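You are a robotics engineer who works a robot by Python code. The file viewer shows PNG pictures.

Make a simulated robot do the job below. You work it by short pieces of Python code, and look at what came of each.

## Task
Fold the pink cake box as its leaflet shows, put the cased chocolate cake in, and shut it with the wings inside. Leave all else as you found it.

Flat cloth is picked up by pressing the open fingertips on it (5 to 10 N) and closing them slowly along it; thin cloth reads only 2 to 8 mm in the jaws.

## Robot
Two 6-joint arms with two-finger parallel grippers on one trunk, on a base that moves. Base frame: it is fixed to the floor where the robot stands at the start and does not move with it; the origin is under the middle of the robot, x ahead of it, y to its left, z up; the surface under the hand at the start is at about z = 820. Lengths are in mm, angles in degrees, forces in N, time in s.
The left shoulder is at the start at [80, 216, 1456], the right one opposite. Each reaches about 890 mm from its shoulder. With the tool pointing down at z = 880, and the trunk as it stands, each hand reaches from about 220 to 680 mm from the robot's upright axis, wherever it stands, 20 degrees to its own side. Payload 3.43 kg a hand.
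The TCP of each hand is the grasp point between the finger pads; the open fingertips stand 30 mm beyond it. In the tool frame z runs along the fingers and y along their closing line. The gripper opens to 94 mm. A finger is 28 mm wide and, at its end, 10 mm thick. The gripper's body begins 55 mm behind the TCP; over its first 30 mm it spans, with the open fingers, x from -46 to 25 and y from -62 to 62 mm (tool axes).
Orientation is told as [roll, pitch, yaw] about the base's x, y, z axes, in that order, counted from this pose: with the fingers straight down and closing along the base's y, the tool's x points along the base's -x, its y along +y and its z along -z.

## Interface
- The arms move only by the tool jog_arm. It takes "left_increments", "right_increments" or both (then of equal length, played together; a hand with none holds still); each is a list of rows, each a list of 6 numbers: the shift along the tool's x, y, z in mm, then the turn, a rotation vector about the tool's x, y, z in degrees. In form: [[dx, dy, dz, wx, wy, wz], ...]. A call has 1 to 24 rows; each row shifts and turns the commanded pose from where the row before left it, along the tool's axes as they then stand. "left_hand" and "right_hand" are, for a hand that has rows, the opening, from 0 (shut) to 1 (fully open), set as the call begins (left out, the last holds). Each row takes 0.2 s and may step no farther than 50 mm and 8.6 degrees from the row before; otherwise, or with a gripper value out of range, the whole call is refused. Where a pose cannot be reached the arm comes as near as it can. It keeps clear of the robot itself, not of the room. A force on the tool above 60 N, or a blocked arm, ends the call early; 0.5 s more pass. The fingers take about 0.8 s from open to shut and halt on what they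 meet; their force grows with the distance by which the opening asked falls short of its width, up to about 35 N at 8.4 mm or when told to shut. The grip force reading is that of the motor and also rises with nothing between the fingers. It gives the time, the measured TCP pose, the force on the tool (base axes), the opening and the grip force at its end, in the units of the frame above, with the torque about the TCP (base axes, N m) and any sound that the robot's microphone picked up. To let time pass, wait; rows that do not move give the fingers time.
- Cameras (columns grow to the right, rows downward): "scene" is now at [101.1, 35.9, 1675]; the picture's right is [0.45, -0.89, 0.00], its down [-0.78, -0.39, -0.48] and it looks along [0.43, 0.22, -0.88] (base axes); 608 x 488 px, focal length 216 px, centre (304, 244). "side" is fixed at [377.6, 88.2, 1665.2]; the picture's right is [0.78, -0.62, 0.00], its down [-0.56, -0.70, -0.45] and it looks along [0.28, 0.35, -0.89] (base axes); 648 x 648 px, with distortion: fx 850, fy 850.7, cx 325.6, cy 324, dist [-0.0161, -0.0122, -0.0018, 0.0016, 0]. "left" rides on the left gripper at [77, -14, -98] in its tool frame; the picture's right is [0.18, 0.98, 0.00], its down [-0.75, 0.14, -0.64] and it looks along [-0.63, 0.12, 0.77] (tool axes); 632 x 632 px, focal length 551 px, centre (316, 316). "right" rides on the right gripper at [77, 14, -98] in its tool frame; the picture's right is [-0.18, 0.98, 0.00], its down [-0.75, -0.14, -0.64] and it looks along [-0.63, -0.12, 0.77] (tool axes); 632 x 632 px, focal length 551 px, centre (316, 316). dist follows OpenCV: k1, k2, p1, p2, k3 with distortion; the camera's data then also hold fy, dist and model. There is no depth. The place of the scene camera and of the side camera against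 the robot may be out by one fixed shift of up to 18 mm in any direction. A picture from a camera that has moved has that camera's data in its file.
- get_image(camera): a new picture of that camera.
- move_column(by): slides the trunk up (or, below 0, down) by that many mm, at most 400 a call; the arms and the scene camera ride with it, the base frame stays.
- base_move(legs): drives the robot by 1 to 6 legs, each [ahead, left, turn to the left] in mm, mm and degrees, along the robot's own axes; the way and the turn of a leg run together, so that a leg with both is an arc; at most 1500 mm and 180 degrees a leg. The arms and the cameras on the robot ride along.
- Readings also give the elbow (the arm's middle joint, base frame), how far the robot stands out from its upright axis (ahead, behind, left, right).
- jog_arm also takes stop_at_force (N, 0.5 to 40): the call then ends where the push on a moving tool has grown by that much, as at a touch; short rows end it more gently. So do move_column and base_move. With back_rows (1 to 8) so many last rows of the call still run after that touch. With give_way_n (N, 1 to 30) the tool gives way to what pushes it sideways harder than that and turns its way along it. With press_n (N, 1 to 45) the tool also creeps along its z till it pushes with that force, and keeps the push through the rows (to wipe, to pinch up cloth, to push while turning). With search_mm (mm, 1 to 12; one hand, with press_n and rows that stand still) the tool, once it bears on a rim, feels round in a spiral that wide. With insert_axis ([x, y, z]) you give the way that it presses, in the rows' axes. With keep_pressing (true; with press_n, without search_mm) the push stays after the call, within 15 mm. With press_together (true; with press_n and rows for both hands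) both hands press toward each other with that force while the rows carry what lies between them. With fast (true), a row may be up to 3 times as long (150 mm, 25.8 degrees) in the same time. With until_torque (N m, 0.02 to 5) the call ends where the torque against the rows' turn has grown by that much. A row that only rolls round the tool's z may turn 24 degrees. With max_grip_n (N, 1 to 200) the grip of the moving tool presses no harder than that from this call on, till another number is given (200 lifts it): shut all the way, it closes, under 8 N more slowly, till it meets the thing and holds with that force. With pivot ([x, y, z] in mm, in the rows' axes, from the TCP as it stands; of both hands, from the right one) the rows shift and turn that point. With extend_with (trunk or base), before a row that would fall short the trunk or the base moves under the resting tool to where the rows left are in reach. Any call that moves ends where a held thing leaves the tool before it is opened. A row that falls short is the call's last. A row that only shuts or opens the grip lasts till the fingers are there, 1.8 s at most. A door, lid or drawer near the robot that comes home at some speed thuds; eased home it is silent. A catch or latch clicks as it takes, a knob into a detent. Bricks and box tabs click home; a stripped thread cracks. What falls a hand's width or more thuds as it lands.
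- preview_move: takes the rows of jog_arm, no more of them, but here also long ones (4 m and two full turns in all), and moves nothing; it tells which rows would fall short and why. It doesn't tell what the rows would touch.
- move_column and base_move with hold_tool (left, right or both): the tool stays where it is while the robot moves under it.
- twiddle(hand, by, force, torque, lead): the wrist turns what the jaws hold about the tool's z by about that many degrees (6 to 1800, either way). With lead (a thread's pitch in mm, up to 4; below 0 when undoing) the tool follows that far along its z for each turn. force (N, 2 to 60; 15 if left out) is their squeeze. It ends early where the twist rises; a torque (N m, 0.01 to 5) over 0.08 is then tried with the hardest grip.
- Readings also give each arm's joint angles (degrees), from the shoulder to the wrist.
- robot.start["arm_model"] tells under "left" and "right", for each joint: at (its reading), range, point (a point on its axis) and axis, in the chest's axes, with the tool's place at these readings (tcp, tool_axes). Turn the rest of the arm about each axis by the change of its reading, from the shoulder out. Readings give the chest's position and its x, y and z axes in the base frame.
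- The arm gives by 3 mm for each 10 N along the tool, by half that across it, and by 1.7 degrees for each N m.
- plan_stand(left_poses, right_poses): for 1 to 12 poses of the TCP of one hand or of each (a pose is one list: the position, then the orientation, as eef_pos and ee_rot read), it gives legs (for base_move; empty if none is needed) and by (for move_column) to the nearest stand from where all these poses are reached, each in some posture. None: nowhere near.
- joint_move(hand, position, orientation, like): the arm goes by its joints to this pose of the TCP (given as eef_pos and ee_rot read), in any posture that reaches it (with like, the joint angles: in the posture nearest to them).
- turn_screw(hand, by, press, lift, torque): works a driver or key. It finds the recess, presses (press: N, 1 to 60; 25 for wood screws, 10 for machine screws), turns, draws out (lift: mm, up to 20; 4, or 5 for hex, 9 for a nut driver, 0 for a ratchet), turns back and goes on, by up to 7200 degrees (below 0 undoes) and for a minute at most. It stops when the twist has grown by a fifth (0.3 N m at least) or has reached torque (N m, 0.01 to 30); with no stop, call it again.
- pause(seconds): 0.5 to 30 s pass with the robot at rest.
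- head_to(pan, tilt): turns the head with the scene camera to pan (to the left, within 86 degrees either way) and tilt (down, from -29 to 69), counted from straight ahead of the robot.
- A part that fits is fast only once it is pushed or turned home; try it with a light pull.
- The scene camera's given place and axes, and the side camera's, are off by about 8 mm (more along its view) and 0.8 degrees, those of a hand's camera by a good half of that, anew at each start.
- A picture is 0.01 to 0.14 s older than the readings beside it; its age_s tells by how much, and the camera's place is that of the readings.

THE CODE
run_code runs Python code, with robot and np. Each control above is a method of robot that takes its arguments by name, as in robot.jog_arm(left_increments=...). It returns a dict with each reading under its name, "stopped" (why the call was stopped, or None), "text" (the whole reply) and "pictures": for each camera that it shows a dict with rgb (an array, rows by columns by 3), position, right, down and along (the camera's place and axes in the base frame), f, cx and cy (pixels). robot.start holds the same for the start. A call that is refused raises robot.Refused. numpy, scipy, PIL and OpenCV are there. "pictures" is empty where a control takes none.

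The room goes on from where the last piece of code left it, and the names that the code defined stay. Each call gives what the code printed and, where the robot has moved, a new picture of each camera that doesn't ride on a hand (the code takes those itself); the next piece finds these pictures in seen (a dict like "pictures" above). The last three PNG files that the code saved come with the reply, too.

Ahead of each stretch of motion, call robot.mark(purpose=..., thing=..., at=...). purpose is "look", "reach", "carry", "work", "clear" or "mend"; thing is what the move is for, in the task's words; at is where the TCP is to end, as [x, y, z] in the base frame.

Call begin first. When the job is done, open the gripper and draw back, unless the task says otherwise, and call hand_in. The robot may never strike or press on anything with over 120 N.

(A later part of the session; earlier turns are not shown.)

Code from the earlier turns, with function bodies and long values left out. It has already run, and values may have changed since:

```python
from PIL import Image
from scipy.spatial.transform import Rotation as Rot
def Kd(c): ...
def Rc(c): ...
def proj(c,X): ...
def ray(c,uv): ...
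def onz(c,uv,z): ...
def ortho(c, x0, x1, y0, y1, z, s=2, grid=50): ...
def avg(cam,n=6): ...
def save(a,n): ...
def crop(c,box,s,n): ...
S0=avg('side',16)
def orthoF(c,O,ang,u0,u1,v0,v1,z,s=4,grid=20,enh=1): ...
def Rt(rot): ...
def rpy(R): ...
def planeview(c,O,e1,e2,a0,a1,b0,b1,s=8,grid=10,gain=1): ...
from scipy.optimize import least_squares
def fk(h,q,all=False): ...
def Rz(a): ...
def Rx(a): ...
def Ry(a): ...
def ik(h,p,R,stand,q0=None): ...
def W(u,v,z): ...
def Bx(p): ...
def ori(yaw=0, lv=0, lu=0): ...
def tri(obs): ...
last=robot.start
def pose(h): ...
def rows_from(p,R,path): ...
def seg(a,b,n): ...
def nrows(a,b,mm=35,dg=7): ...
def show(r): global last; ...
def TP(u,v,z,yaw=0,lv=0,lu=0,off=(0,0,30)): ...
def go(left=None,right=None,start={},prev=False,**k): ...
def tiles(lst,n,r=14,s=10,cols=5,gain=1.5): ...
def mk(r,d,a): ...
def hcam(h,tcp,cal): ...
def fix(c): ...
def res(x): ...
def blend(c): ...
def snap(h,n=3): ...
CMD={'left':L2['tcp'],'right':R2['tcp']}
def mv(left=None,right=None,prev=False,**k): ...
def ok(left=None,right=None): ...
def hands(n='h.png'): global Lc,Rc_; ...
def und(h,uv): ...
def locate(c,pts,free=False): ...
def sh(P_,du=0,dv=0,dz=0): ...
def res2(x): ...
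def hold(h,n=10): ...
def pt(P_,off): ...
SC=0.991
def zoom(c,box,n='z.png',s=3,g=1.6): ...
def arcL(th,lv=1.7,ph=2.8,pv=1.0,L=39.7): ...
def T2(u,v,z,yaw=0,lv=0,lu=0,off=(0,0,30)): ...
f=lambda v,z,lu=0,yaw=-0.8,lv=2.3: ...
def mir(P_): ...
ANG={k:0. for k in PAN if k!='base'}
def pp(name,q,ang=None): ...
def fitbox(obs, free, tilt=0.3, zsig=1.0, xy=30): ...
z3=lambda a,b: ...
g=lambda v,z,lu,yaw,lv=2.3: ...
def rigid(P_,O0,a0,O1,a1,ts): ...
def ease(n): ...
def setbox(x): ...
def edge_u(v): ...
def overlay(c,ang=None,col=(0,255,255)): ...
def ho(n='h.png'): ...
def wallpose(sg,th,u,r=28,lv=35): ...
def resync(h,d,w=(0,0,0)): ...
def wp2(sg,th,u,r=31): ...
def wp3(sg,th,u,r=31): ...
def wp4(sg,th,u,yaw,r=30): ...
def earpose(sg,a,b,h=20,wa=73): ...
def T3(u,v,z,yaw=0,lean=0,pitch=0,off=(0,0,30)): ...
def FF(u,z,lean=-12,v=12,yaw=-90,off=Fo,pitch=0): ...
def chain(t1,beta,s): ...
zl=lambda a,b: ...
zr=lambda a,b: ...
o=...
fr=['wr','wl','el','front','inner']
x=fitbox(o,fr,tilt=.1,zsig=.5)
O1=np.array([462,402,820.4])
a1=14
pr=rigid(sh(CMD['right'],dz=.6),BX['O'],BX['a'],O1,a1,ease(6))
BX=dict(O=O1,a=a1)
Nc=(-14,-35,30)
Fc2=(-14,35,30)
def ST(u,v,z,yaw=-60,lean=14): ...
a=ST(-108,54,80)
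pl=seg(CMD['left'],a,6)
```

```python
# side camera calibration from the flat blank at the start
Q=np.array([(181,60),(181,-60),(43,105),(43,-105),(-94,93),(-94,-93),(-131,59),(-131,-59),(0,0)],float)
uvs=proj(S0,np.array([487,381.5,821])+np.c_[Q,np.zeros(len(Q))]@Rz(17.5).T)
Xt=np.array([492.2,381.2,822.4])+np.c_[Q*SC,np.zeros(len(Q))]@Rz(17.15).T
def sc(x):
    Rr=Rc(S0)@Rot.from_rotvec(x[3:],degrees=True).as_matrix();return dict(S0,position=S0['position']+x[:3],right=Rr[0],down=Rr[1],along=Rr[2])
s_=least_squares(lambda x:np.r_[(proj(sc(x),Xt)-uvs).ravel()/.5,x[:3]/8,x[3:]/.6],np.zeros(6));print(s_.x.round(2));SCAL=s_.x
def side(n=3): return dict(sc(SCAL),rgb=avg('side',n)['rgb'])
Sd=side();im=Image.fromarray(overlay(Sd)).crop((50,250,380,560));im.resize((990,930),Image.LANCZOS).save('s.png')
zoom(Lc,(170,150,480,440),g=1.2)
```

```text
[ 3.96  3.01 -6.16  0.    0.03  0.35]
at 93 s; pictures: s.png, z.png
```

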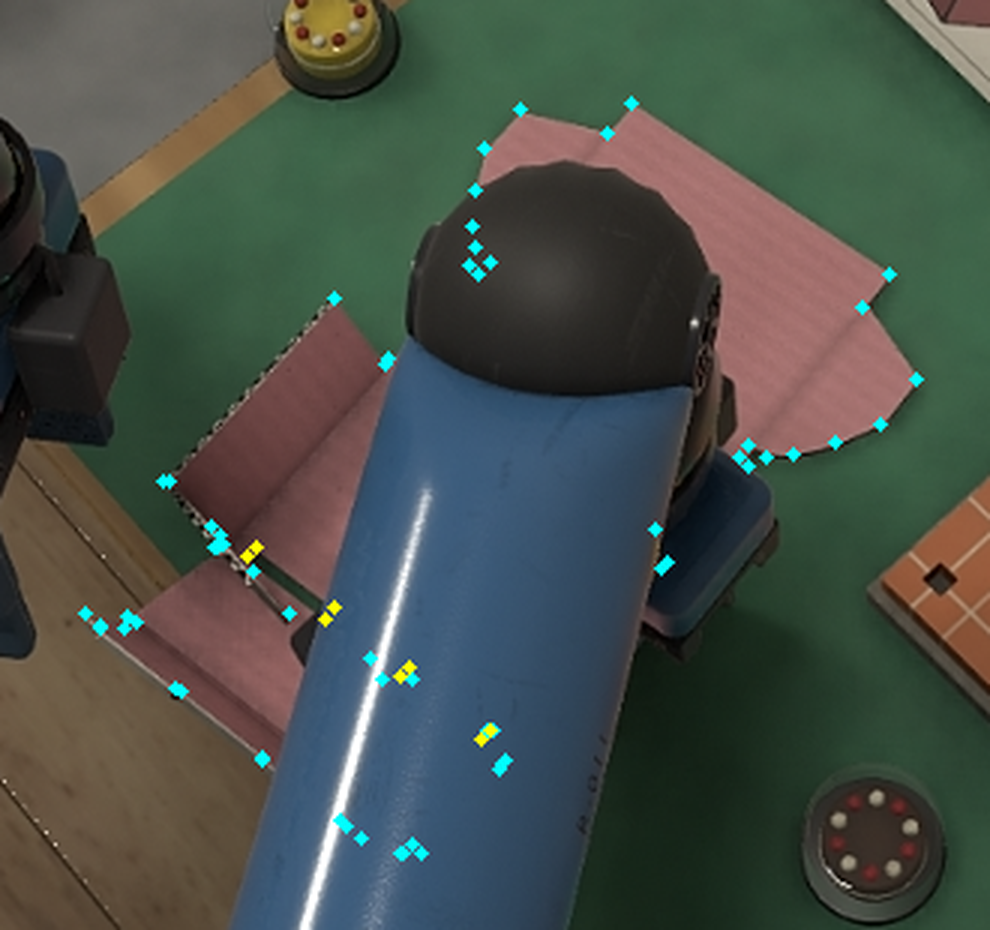

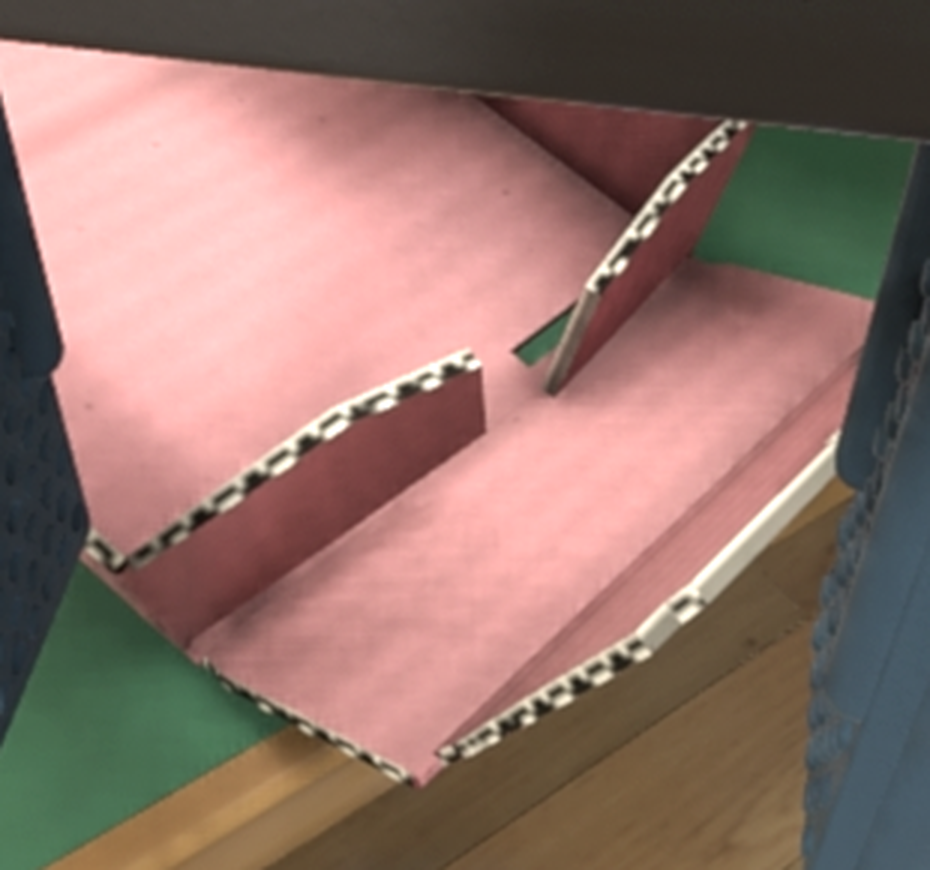

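```python
zz=lambda a,b:(170+(a+.5)/3-.5,150+(b+.5)/3-.5);zs=lambda a,b:(50+(a+.5)/3-.5,250+(b+.5)/3-.5)
o=[(Lc,'er',(-94.5,-68,1),zz(553,394)),(Lc,'er',(-94.5,-93.5,1),zz(592,290)),(Lc,'el',(-94.5,68,0),zz(486,430)),(Lc,'el',(-94.5,93.5,0),zz(482,367)),(Lc,'wl',(-43,105,0),zz(120,574)),(Lc,'base',(-36.8,-17),zz(511,351)),(Lc,'front',(-87,66,1),zz(415,782)),(Lc,'inner',(-131.5,59.5,1),zz(438,756)),(Lc,'inner',(-134.5,19,1),zz(645,646)),(Lc,'base',(-45.5,65),zz(205,655)),
(Sd,'base',(181,60.5),zs(634,107)),(Sd,'base',(181,-60.5),zs(889,279)),(Sd,'base',(153,-92.5),zs(917,381)),(Sd,'wl',(43,105),zs(338,303))]
fr=['er','el','wl','front','inner'];x=fitbox(o,fr,tilt=.1,zsig=.5);ANG.update(zip(fr,x[6:]));setbox(x)
resync('left',(-.3,2,.8))
for n,q in[('front',(-87,0,.9)),('inner',(-93,0,.9)),('inner',(-131.5,0,.9)),('er',(-94.5,-68,0)),('wl',(0,105,0))]:print(n,pp(n,q).round(1))
RP=CMD['right']
def rl(d):
    H=W(0,-64.4,1.5);Rr=Rot.from_rotvec(Rz(BX['a'])@[np.radians(d),0,0]).as_matrix();return (H+Rr@(RP[0]-H),Rr@RP[1])
pl=[ST(-107,47,68,-53),ST(-106,39,50,-46),ST(-105,33,34,-39),ST(-102,32.5,27,-38),ST(-94,32.5,29,-38),ST(-85,32.5,34,-38)]
pl+=[ST(chain(t,b,6)[0],32.5,chain(t,b,6)[1],y) for t,b,y in[(40,68,-38),(48,69,-41),(56,70,-47),(63,71,-54),(70,72,-60),(77,73,-60),(84,74,-60),(84,74,-60)]]
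pr=[rl(d) for d in(2,5,9,11,11,11,11,11,8,4,0,0,0,0)]
for P_ in pl: print(pt(P_,Nc).round(1),pt(P_,Fc2).round(1))
if ok(pl,pr):
    robot.mark(purpose='work',thing='pink cake box: fold the front wall up, side walls held upright',at=pl[-1][0].tolist())
    mv(pl,pr);ANG.update(wl=88,front=84,strip=35,inner=38,el=88,er=88);ho()
```

```text
pose [ 2.39 -6.77 -4.01  1.41 -0.17 -0.09] {'er': np.float64(82.9), 'el': np.float64(76.9), 'wl': np.float64(61.4), 'front': np.float64(-37.9), 'inner': np.float64(100.1)} rms 8.12
{'O': array([465.95743574, 396.00521659, 820.4       ]), 'a': np.float64(15.409347803692922)}
front [-77.4   0.  -24.3]
inner [-83.5   0.  -25.6]
inner [-86.    0.   12.4]
er [-50.  -13.9   4.1]
wl [ 0.  84.3 35.4]
[-107.   47.   68.] [-52.8  87.9  51.1]
[-106.   39.   50.] [-57.1  86.2  33.1]
[-105.   33.   34.] [-62.3  85.8  17.1]
[-102.    32.5   27. ] [-60.2  86.   10.1]
[-94.   32.5  29. ] [-52.2  86.   12.1]
[-85.   32.5  34. ] [-43.2  86.   17.1]
[-77.8  32.5  39.2] [-35.9  86.   22.3]
[-72.   32.5  43.3] [-27.4  83.8  26.4]
[-65.7  32.5  46.6] [-16.   78.8  29.7]
[-59.9  32.5  48.7] [-4.9 72.4 31.8]
[-53.8  32.5  50.1] [ 5.  66.5 33.2]
[-47.7  32.5  50.7] [11.1 66.5 33.8]
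[-41.5  32.5  50.6] [17.3 66.5 33.6]
[-41.5  32.5  50.6] [17.3 66.5 33.6]
PREVIEW every row is in reach
t 96.4 stopped None
  >> left joints allow a turn about the tool's z of: [130.0, -120.0]
  >> right joints allow a turn about the tool's z of: [140.0, -190.0]
   left tip [-20.5  61.7  42. ] rot [-14.4, 0.4, -44.7] F [-2.8  2.2  0.4] T [0.0, 0.11, 0.01] open 70.3 1.1
   right tip [ 20.1 -62.2  17.4] rot [0.0, -0.1, 13.2] F [ 3.8 -1.4  6.4] T [-0.07, 0.02, -0.47] open 2.0 34.9
    left meas-cmd [-1.1  0.  -0.1] [ 0.1  0.5 -0.1]
    right meas-cmd [ 1.9 -2.   2.8] [-0.  -0.1 -0.8]
at 96 s; pictures: scene, side, h.png
```

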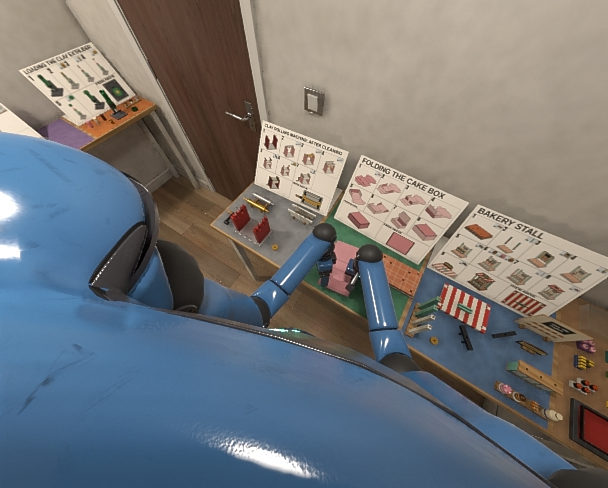

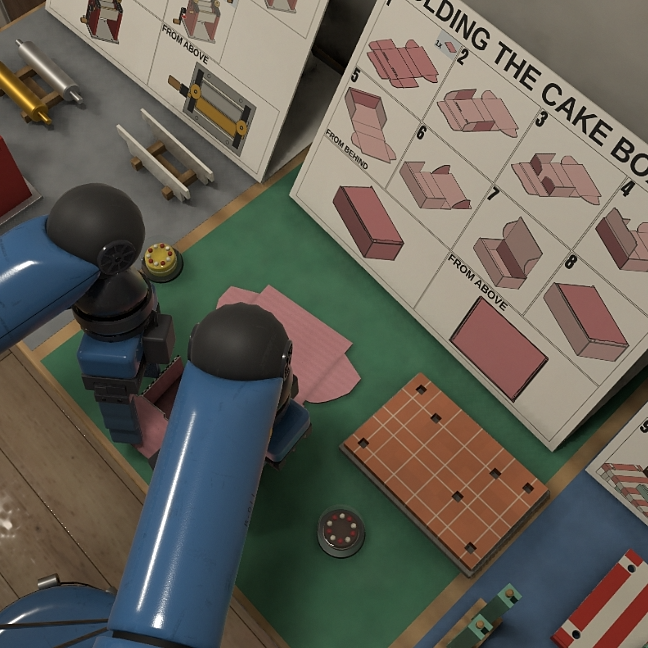

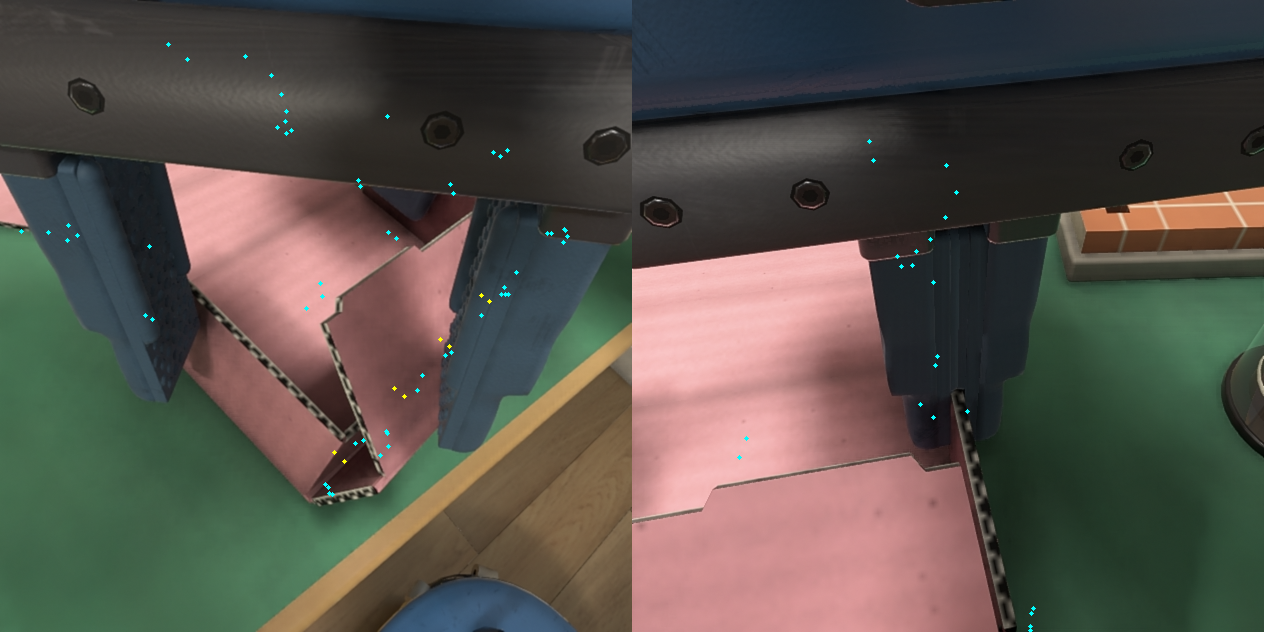

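```python
Sd=side();crop(Sd,(100,250,380,530),3,'s.png');zoom(Lc,(170,220,480,530),g=1.3)
BX=dict(O=np.array([463.5,400.5,820.4]),a=12.7)
```

```text
at 96 s; pictures: s.png, z.png
```

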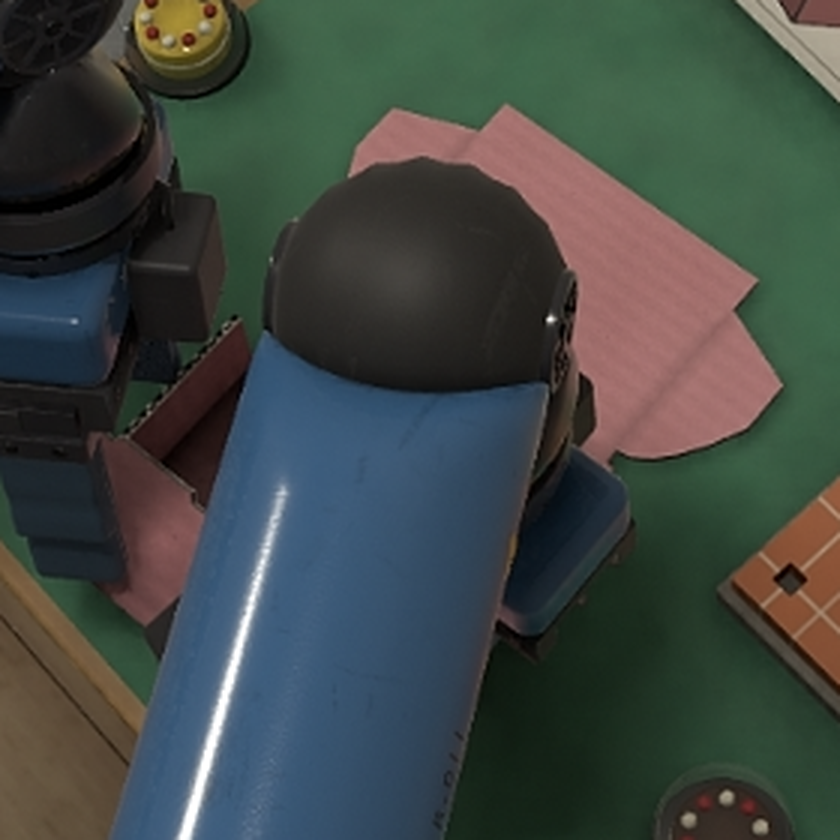

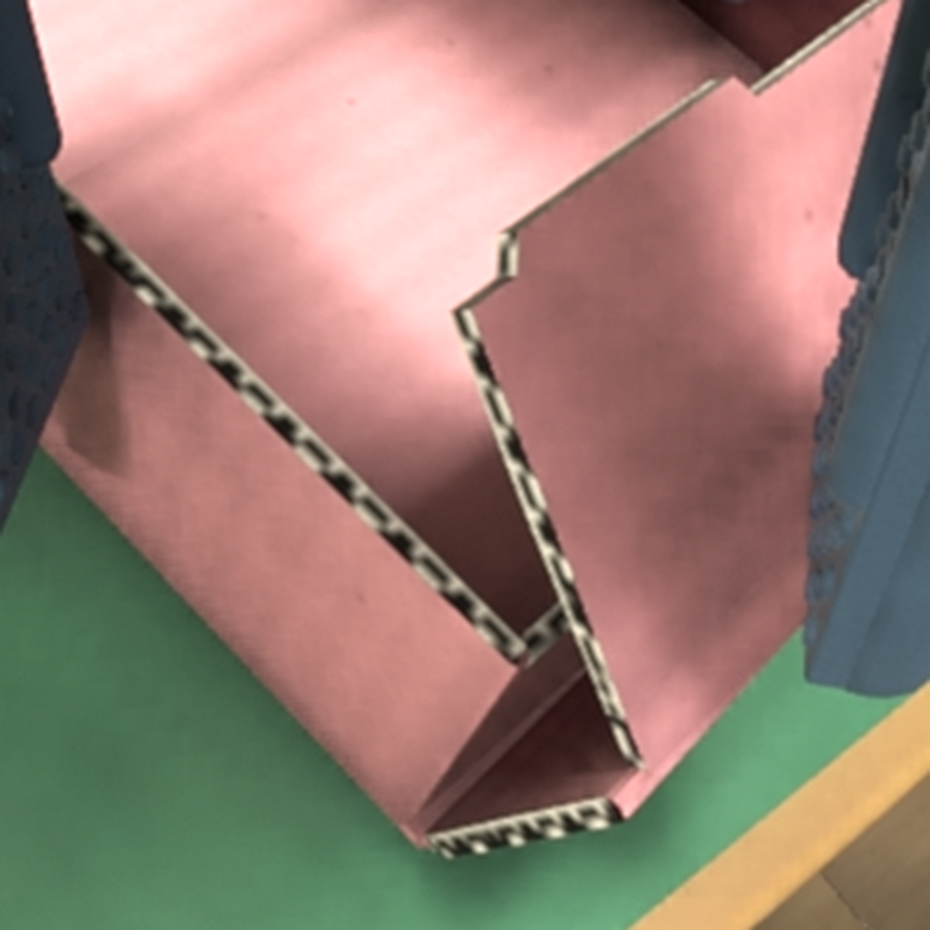

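```python
zz=lambda a,b:(170+(a+.5)/3-.5,220+(b+.5)/3-.5);zs=lambda a,b:(100+(a+.5)/3-.5,250+(b+.5)/3-.5)
o=[(Lc,'wl',(-43,105,0),zz(512,663)),(Lc,'wl',(-43,65,0),zz(412,843)),(Lc,'front',(-87,66,1),zz(615,810)),(Lc,'strip',(-87,62,1),zz(635,764)),(Lc,'inner',(-131.5,59.5,1),zz(461,311)),(Lc,'inner',(-134.5,51,1),zz(508,233)),(Lc,'inner',(-134.5,19,1),zz(724,78)),
(Rc_,'inner',(-134.5,-51,0),(911,454)),(Rc_,'inner',(-134.5,-19,0),(714,489)),
(Sd,'base',(181,60.5),zs(505,103)),(Sd,'base',(181,-60.5),zs(759,280)),(Sd,'base',(153,-92.5),zs(783,385)),(Sd,'base',(153,92.5),zs(391,107)),(Sd,'wl',(43,105),zs(242,321))]
ANG.update(front=70,strip=75,inner=5,wl=90)
fr=['wl','front','strip','inner'];x=fitbox(o,fr,tilt=.1,zsig=.5);ANG.update(zip(fr,x[6:]));setbox(x)
def resid(o):
    for c,n,q,uv in o: print(n,q,((proj(fix(c),W(*pp(n,q)))-und(c['hand'],uv)) if 'hand' in c else proj(c,W(*pp(n,q)))-uv).round(0))
resid(o)
for n,q in[('front',(-87,0,1.1)),('inner',(-93,0,1.1)),('inner',(-131.5,0,1.1)),('wl',(0,97,0))]:print(n,pp(n,q).round(1))
print(pt(Lc['tcp'],Nc),pt(Lc['tcp'],Fc2),pt(CMD['left'],Nc),pt(CMD['left'],Fc2))
```

```text
pose [ 2.41 -1.91 -2.46  0.41  0.08 -0.07] {'wl': np.float64(92.9), 'front': np.float64(74.4), 'strip': np.float64(52.4), 'inner': np.float64(17.9)} rms 1.85
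{'O': array([466.27679236, 399.16297284, 820.4       ]), 'a': np.float64(13.11190473809276)}
wl (-43, 105, 0) [-4.  2.]
wl (-43, 65, 0) [1. 7.]
front (-87, 66, 1) [-4.  8.]
strip (-87, 62, 1) [-7.  3.]
inner (-131.5, 59.5, 1) [-1.  4.]
inner (-134.5, 51, 1) [-2.  6.]
inner (-134.5, 19, 1) [-2.  7.]
inner (-134.5, -51, 0) [2. 7.]
inner (-134.5, -19, 0) [8. 7.]
base (181, 60.5) [-1. -0.]
base (181, -60.5) [-0. -0.]
base (153, -92.5) [-0.  0.]
base (153, 92.5) [0. 1.]
wl (43, 105) [-1. -0.]
front [-56.2   0.   40.7]
inner [-52.6   0.   45.5]
inner [-21.5   0.   67.5]
wl [ 0.  63.9 32.8]
[-45.38223644  28.2805299   49.91314883] [11.96748299 64.49121281 32.59852715] [-43.80806965  27.80682453  50.5524646 ] [13.60432607 64.09784849 33.6179319 ]
at 96 s; pictures: none, as the robot has not moved
```

```python
pl=[ST(-41,29.5,50.7,-59),ST(-37,31.5,50.3,-60),ST(-33.5,31.8,49,-60),ST(-32,31.8,47,-60),ST(-32,31.8,45.5,-60)]+[ST(-32,31.8,45.5,-60)]*2
if ok(pl):
    robot.mark(purpose='work',thing='pink cake box: fold the front wall over the ears',at=pl[-1][0].tolist())
    mv(pl);ANG.update(wl=89,front=90,strip=72,inner=20);ho();zoom(Lc,(170,220,480,530),g=1.3)
```

```text
PREVIEW every row is in reach
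t 97.9 stopped None
  >> left joints allow a turn about the tool's z of: [120.0, -120.0]
   left tip [-9.6 60.  38.7] rot [-14.2, -0.3, -46.8] F [-1.   0.4  4.3] T [-0.13, 0.07, 0.04] open 70.3 0.6
   right tip [ 21.5 -64.   17.4] rot [0.1, -0.1, 13.4] F [ 2.9 -1.   4.5] T [-0.04, -0.02, -0.37] open 1.9 34.9
    left meas-cmd [ 0.  -0.7  1.7] [-0.4  0.   0.1]
at 98 s; pictures: scene, side, h.png, z.png
```

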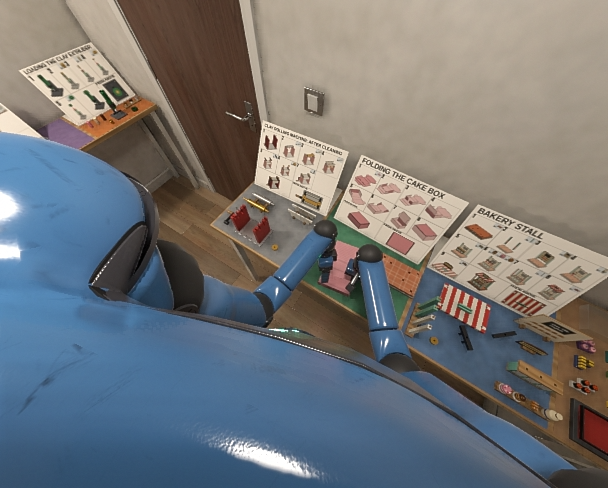

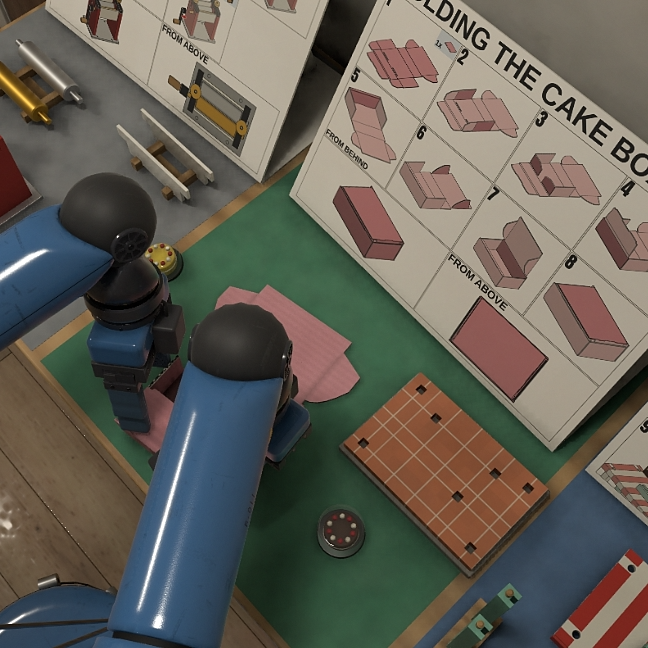

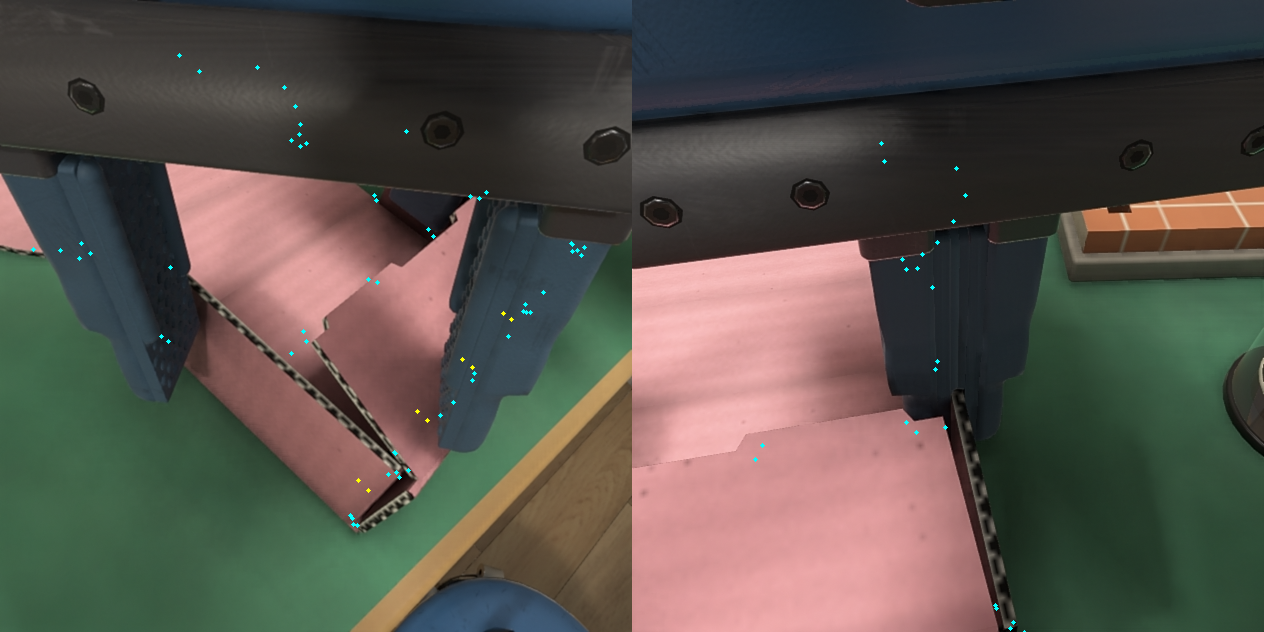

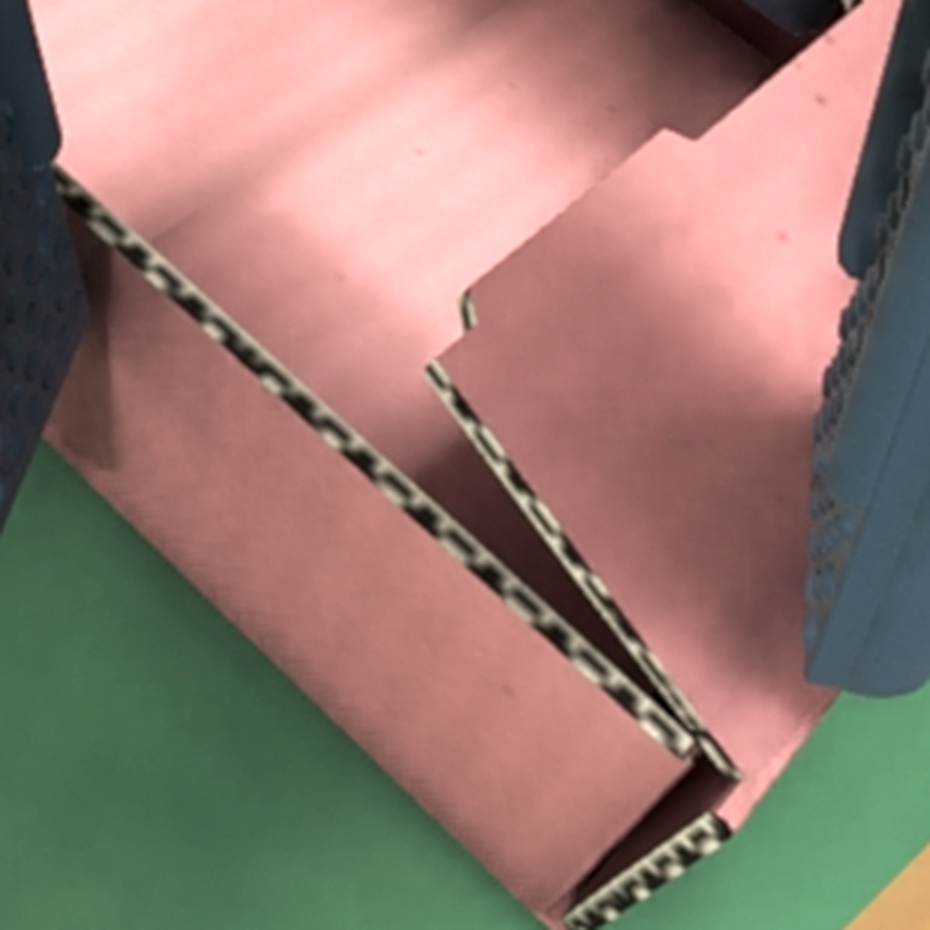

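```python
pl=[ST(-29.5,31.8,44.5,-60)]*4
robot.mark(purpose='work',thing='pink cake box: hold the front wall top down',at=pl[-1][0].tolist())
mv(pl,press_n=10,keep_pressing=True,insert_axis=(pl[-1][1].T@[0,0,-1.]).tolist())
def RF(u,v,z,yaw,lv): return TP(u,v,z,yaw,lv,0)
pr=[RF(21,-66,18,0,0),RF(21,-66,19,0,0),RF(21,-66,36,0,-1),RF(19,-65,56,3,-6)]
a=RF(-36,-28,62,90,-20);mid=RF(-8,-52,66,36,-20)
pr+=seg(pr[-1],mid,5)+seg(mid,a,7)
pd=[RF(-36,-28,z,90,-20) for z in(52,44,36,28,21,15)]
if ok(right=pr+pd):
    robot.mark(purpose='reach',thing='pink cake box: inner front wall',at=a[0].tolist())
    mv(right=pr,right_hand=28/94);ANG.update(strip=80,inner=8);ho();zoom(Lc,(170,220,480,530),g=1.3)
```

```text
t 99.0 stopped None
  >> left joints allow a turn about the tool's z of: [120.0, -130.0]
   left tip [-6.5 59.4 34.2] rot [-14.2, -0.3, -46.9] F [-2.4  1.1 11. ] T [-0.29, 0.29, 0.0] open 70.6 2.4
   right tip [ 21.5 -64.   17.4] rot [0.0, -0.1, 13.4] F [ 6.  -1.2  4.6] T [-0.04, -0.02, -0.38] open 1.9 34.5
    left meas-cmd [ 0.6 -1.3 -1.8] [-0.4  0.  -0. ]
PREVIEW every row is in reach
t 102.8 stopped None
  >> right joints allow a turn about the tool's z of: [230.0, -100.0]
   left tip [-6.7 59.1 33.9] rot [-14.7, 0.0, -47.0] F [-1.6  2.   9.7] T [-0.27, 0.28, -0.04] open 70.6 1.4
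   right tip [-38.1 -28.4  59.8] rot [-0.1, -20.0, 103.5] F [ 0.1 -0.2 -0.7] T [-0.02, 0.04, -0.01] open 27.9 0.1
    right meas-cmd [-2.1 -0.4 -2.2] [ 0.  -0.1  0.4]
at 103 s; pictures: scene, side, h.png, z.png
```

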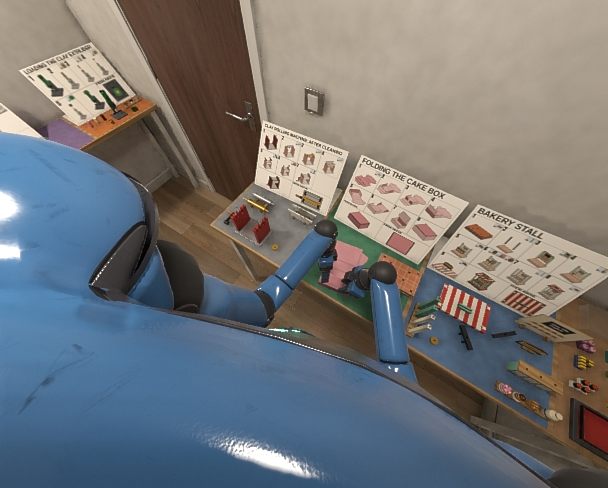

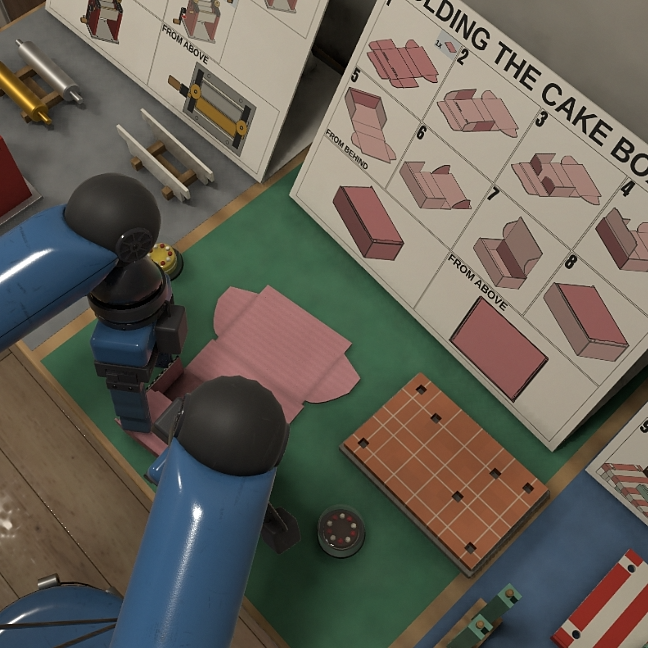

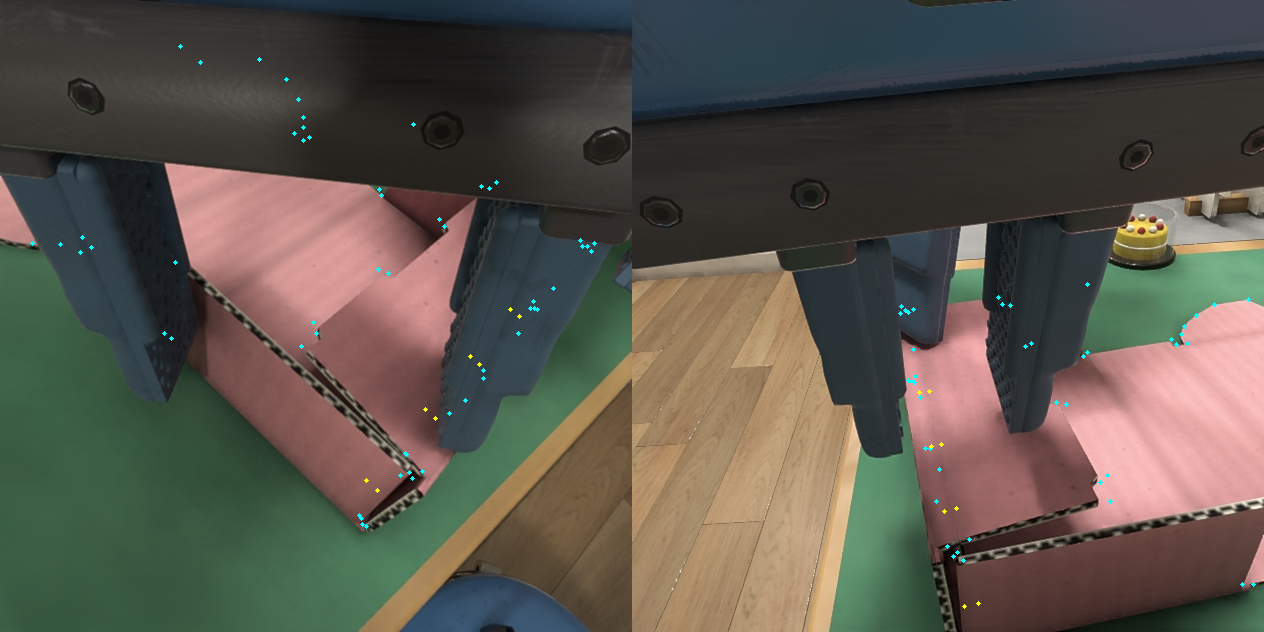

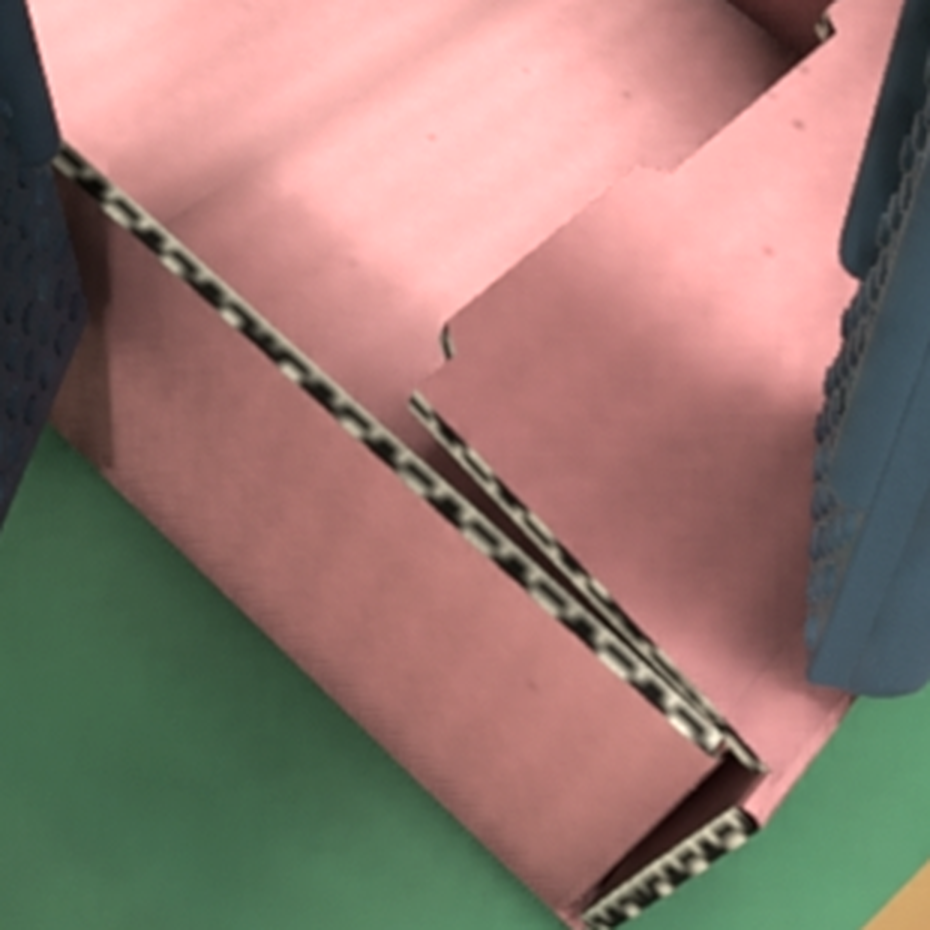

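```python
zoom(Rc_,(220,332,520,632),g=1.3)
o=[(Rc_,'front',(-87,-66,0),(931,563)),(Rc_,'strip',(-87,-62,0),(938,545)),(Rc_,'inner',(-131.5,-59.5,0),(1098,500)),(Rc_,'inner',(-134.5,-51,0),(1098,476)),(Rc_,'wr',(-43,-105,0),(959,564)),(Rc_,'wr',(43,-65,0),(1246,590)),(Rc_,'inner',(-131.5,59.5,0),(990,301)),(Rc_,'base',(91,65),(1178,343))]
o.pop(6)
fr=['wr','front','strip'];ANG.update(inner=5);x=fitbox(o,fr,tilt=.2,zsig=1,xy=2);ANG.update(zip(fr,x[6:]))
for n,q in[('front',(-87,0,0)),('inner',(-93,0,1.1)),('inner',(-131.5,0,1.1))]:print(n,(pp(n,q)+x[:3]).round(1))
print(pt(Rc_['tcp'],(0,14,30)),pt(Rc_['tcp'],(0,-14,30)),pt(CMD['right'],(0,14,30)))
```

```text
pose [ 1.48  0.78 -1.96 -0.8   0.08 -0.39] {'wr': np.float64(88.7), 'front': np.float64(86.0), 'strip': np.float64(87.1)} rms 1.69
front [-47.6   0.8  40.1]
inner [-40.6   0.8  40.9]
inner [-2.4  0.8 42.2]
[-51.85370017 -28.24049658  61.13996708] [-23.85439255 -28.05075307  61.19260101] [-50. -28.  62.]
at 103 s; pictures: z.png
```

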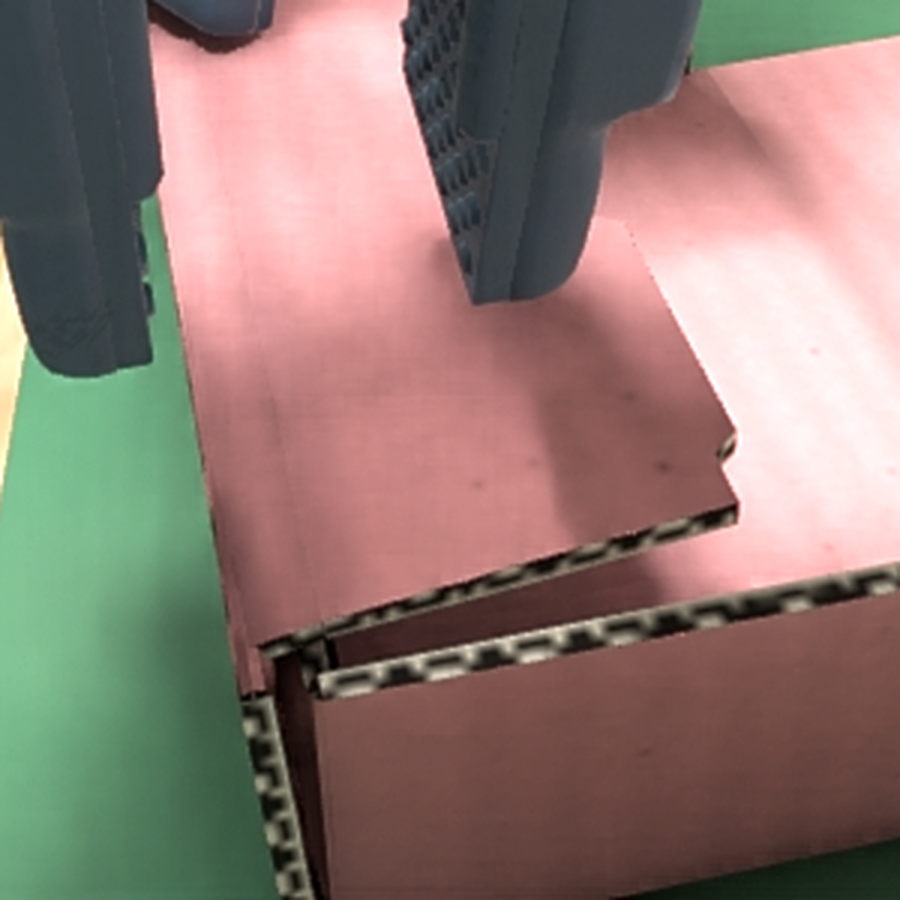

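```python
resync('right',(-1.9,-.2,-1))
pd=[RF(u,-28,z,89.5,-20) for u,z in[(-38,52),(-38,45),(-36.5,39),(-33.5,34),(-33,28),(-33.5,22),(-34,17),(-34,17),(-34,17)]]
if ok(right=pd):
    robot.mark(purpose='work',thing='pink cake box: fold the inner front wall down',at=pd[-1][0].tolist())
    mv(right=pd,stop_at_force=20);ANG.update(front=89,strip=88,inner=55);ho();zoom(Rc_,(220,300,520,600),g=1.3)
```

```text
PREVIEW every row is in reach
t 105.1 stopped None
  >> right joints allow a turn about the tool's z of: [240.0, -100.0]
   left tip [-7.1 60.  32.5] rot [-14.4, 0.1, -46.9] F [ 1.3 -0.1  8.6] T [-0.19, 0.31, 0.13] open 70.0 0.6
   right tip [-33.9 -28.7  20.8] rot [0.3, -20.0, 102.7] F [-3.7  0.7  7.8] T [-0.1, 0.02, -0.07] open 28.7 4.1
    right meas-cmd [ 0.2 -0.7  3.8] [0.  0.1 0.2]
at 105 s; pictures: scene, side, h.png, z.png
```

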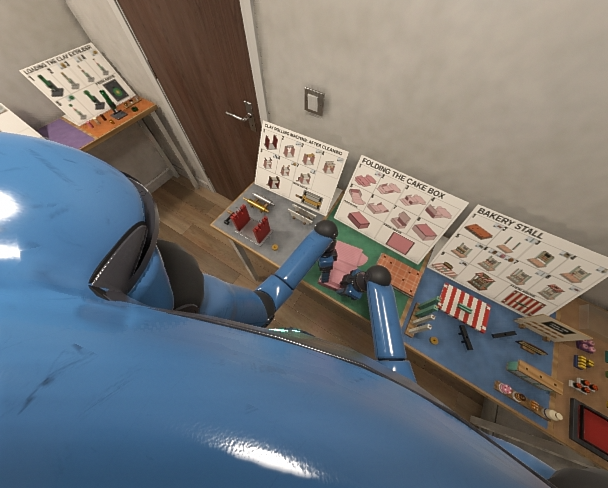

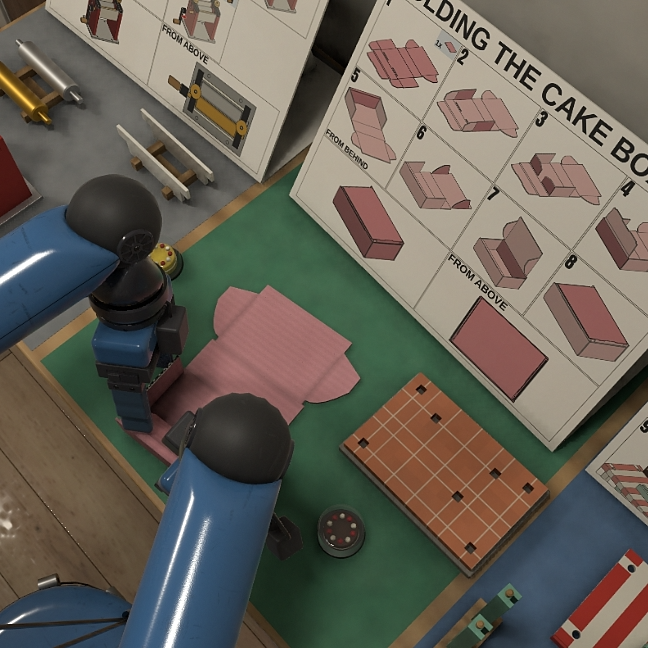

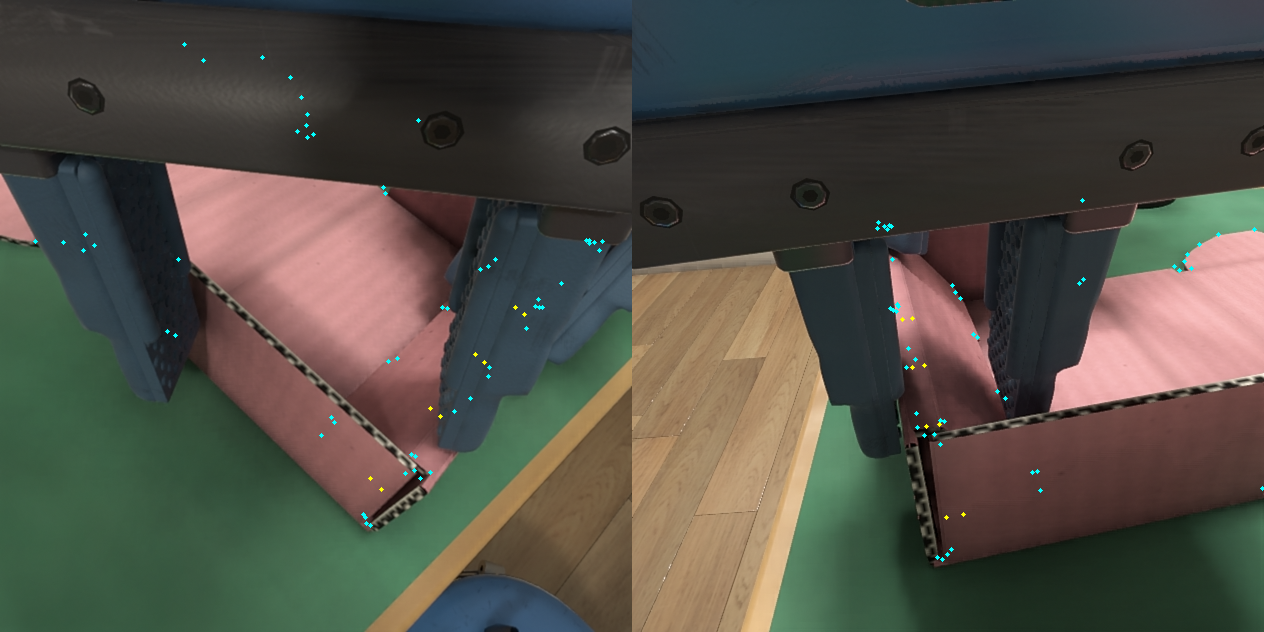

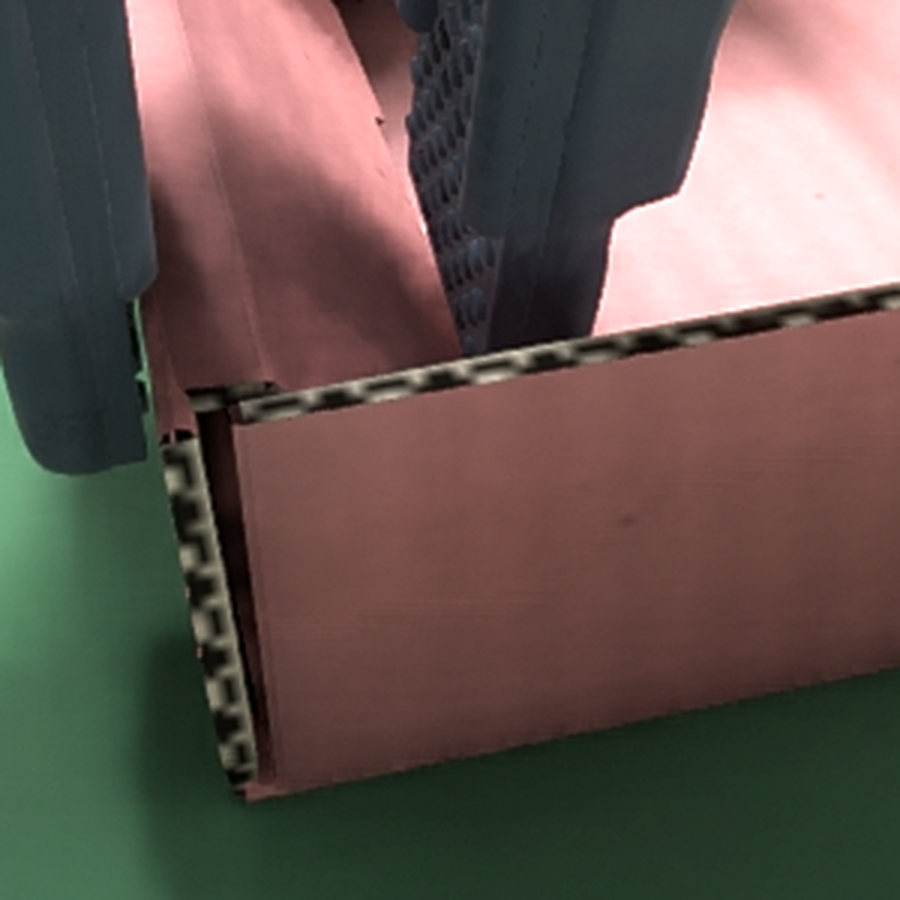

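```python
pd=[RF(u,-28,z,89.5,-20) for u,z in[(-35,17),(-37,16.5),(-39.5,16),(-41.5,15.5)]+[(-41.5,15.5)]*4]
robot.mark(purpose='work',thing='pink cake box: press the tabs into their slots',at=pd[-1][0].tolist())
mv(right=pd,right_hand=0,max_grip_n=22);ANG.update(front=90,strip=90,inner=90);ho();zoom(Rc_,(220,300,520,600),g=1.3)
```

```text
t 107.5 stopped None
  >> right joints allow a turn about the tool's z of: [240.0, -100.0]
   left tip [-6.1 59.2 33.6] rot [-14.4, 0.2, -46.8] F [ 0.8 -0.4  9.1] T [-0.18, 0.33, 0.18] open 70.8 1.8
   right tip [-38.2 -28.1  21.1] rot [-0.9, -20.1, 103.3] F [ 3.4 -0.3  9.3] T [0.08, -0.37, 0.07] open 19.1 19.4
    right meas-cmd [ 2.9 -0.1  5.6] [ 0.1 -1.   0.3]
at 108 s; pictures: scene, side, h.png, z.png
```

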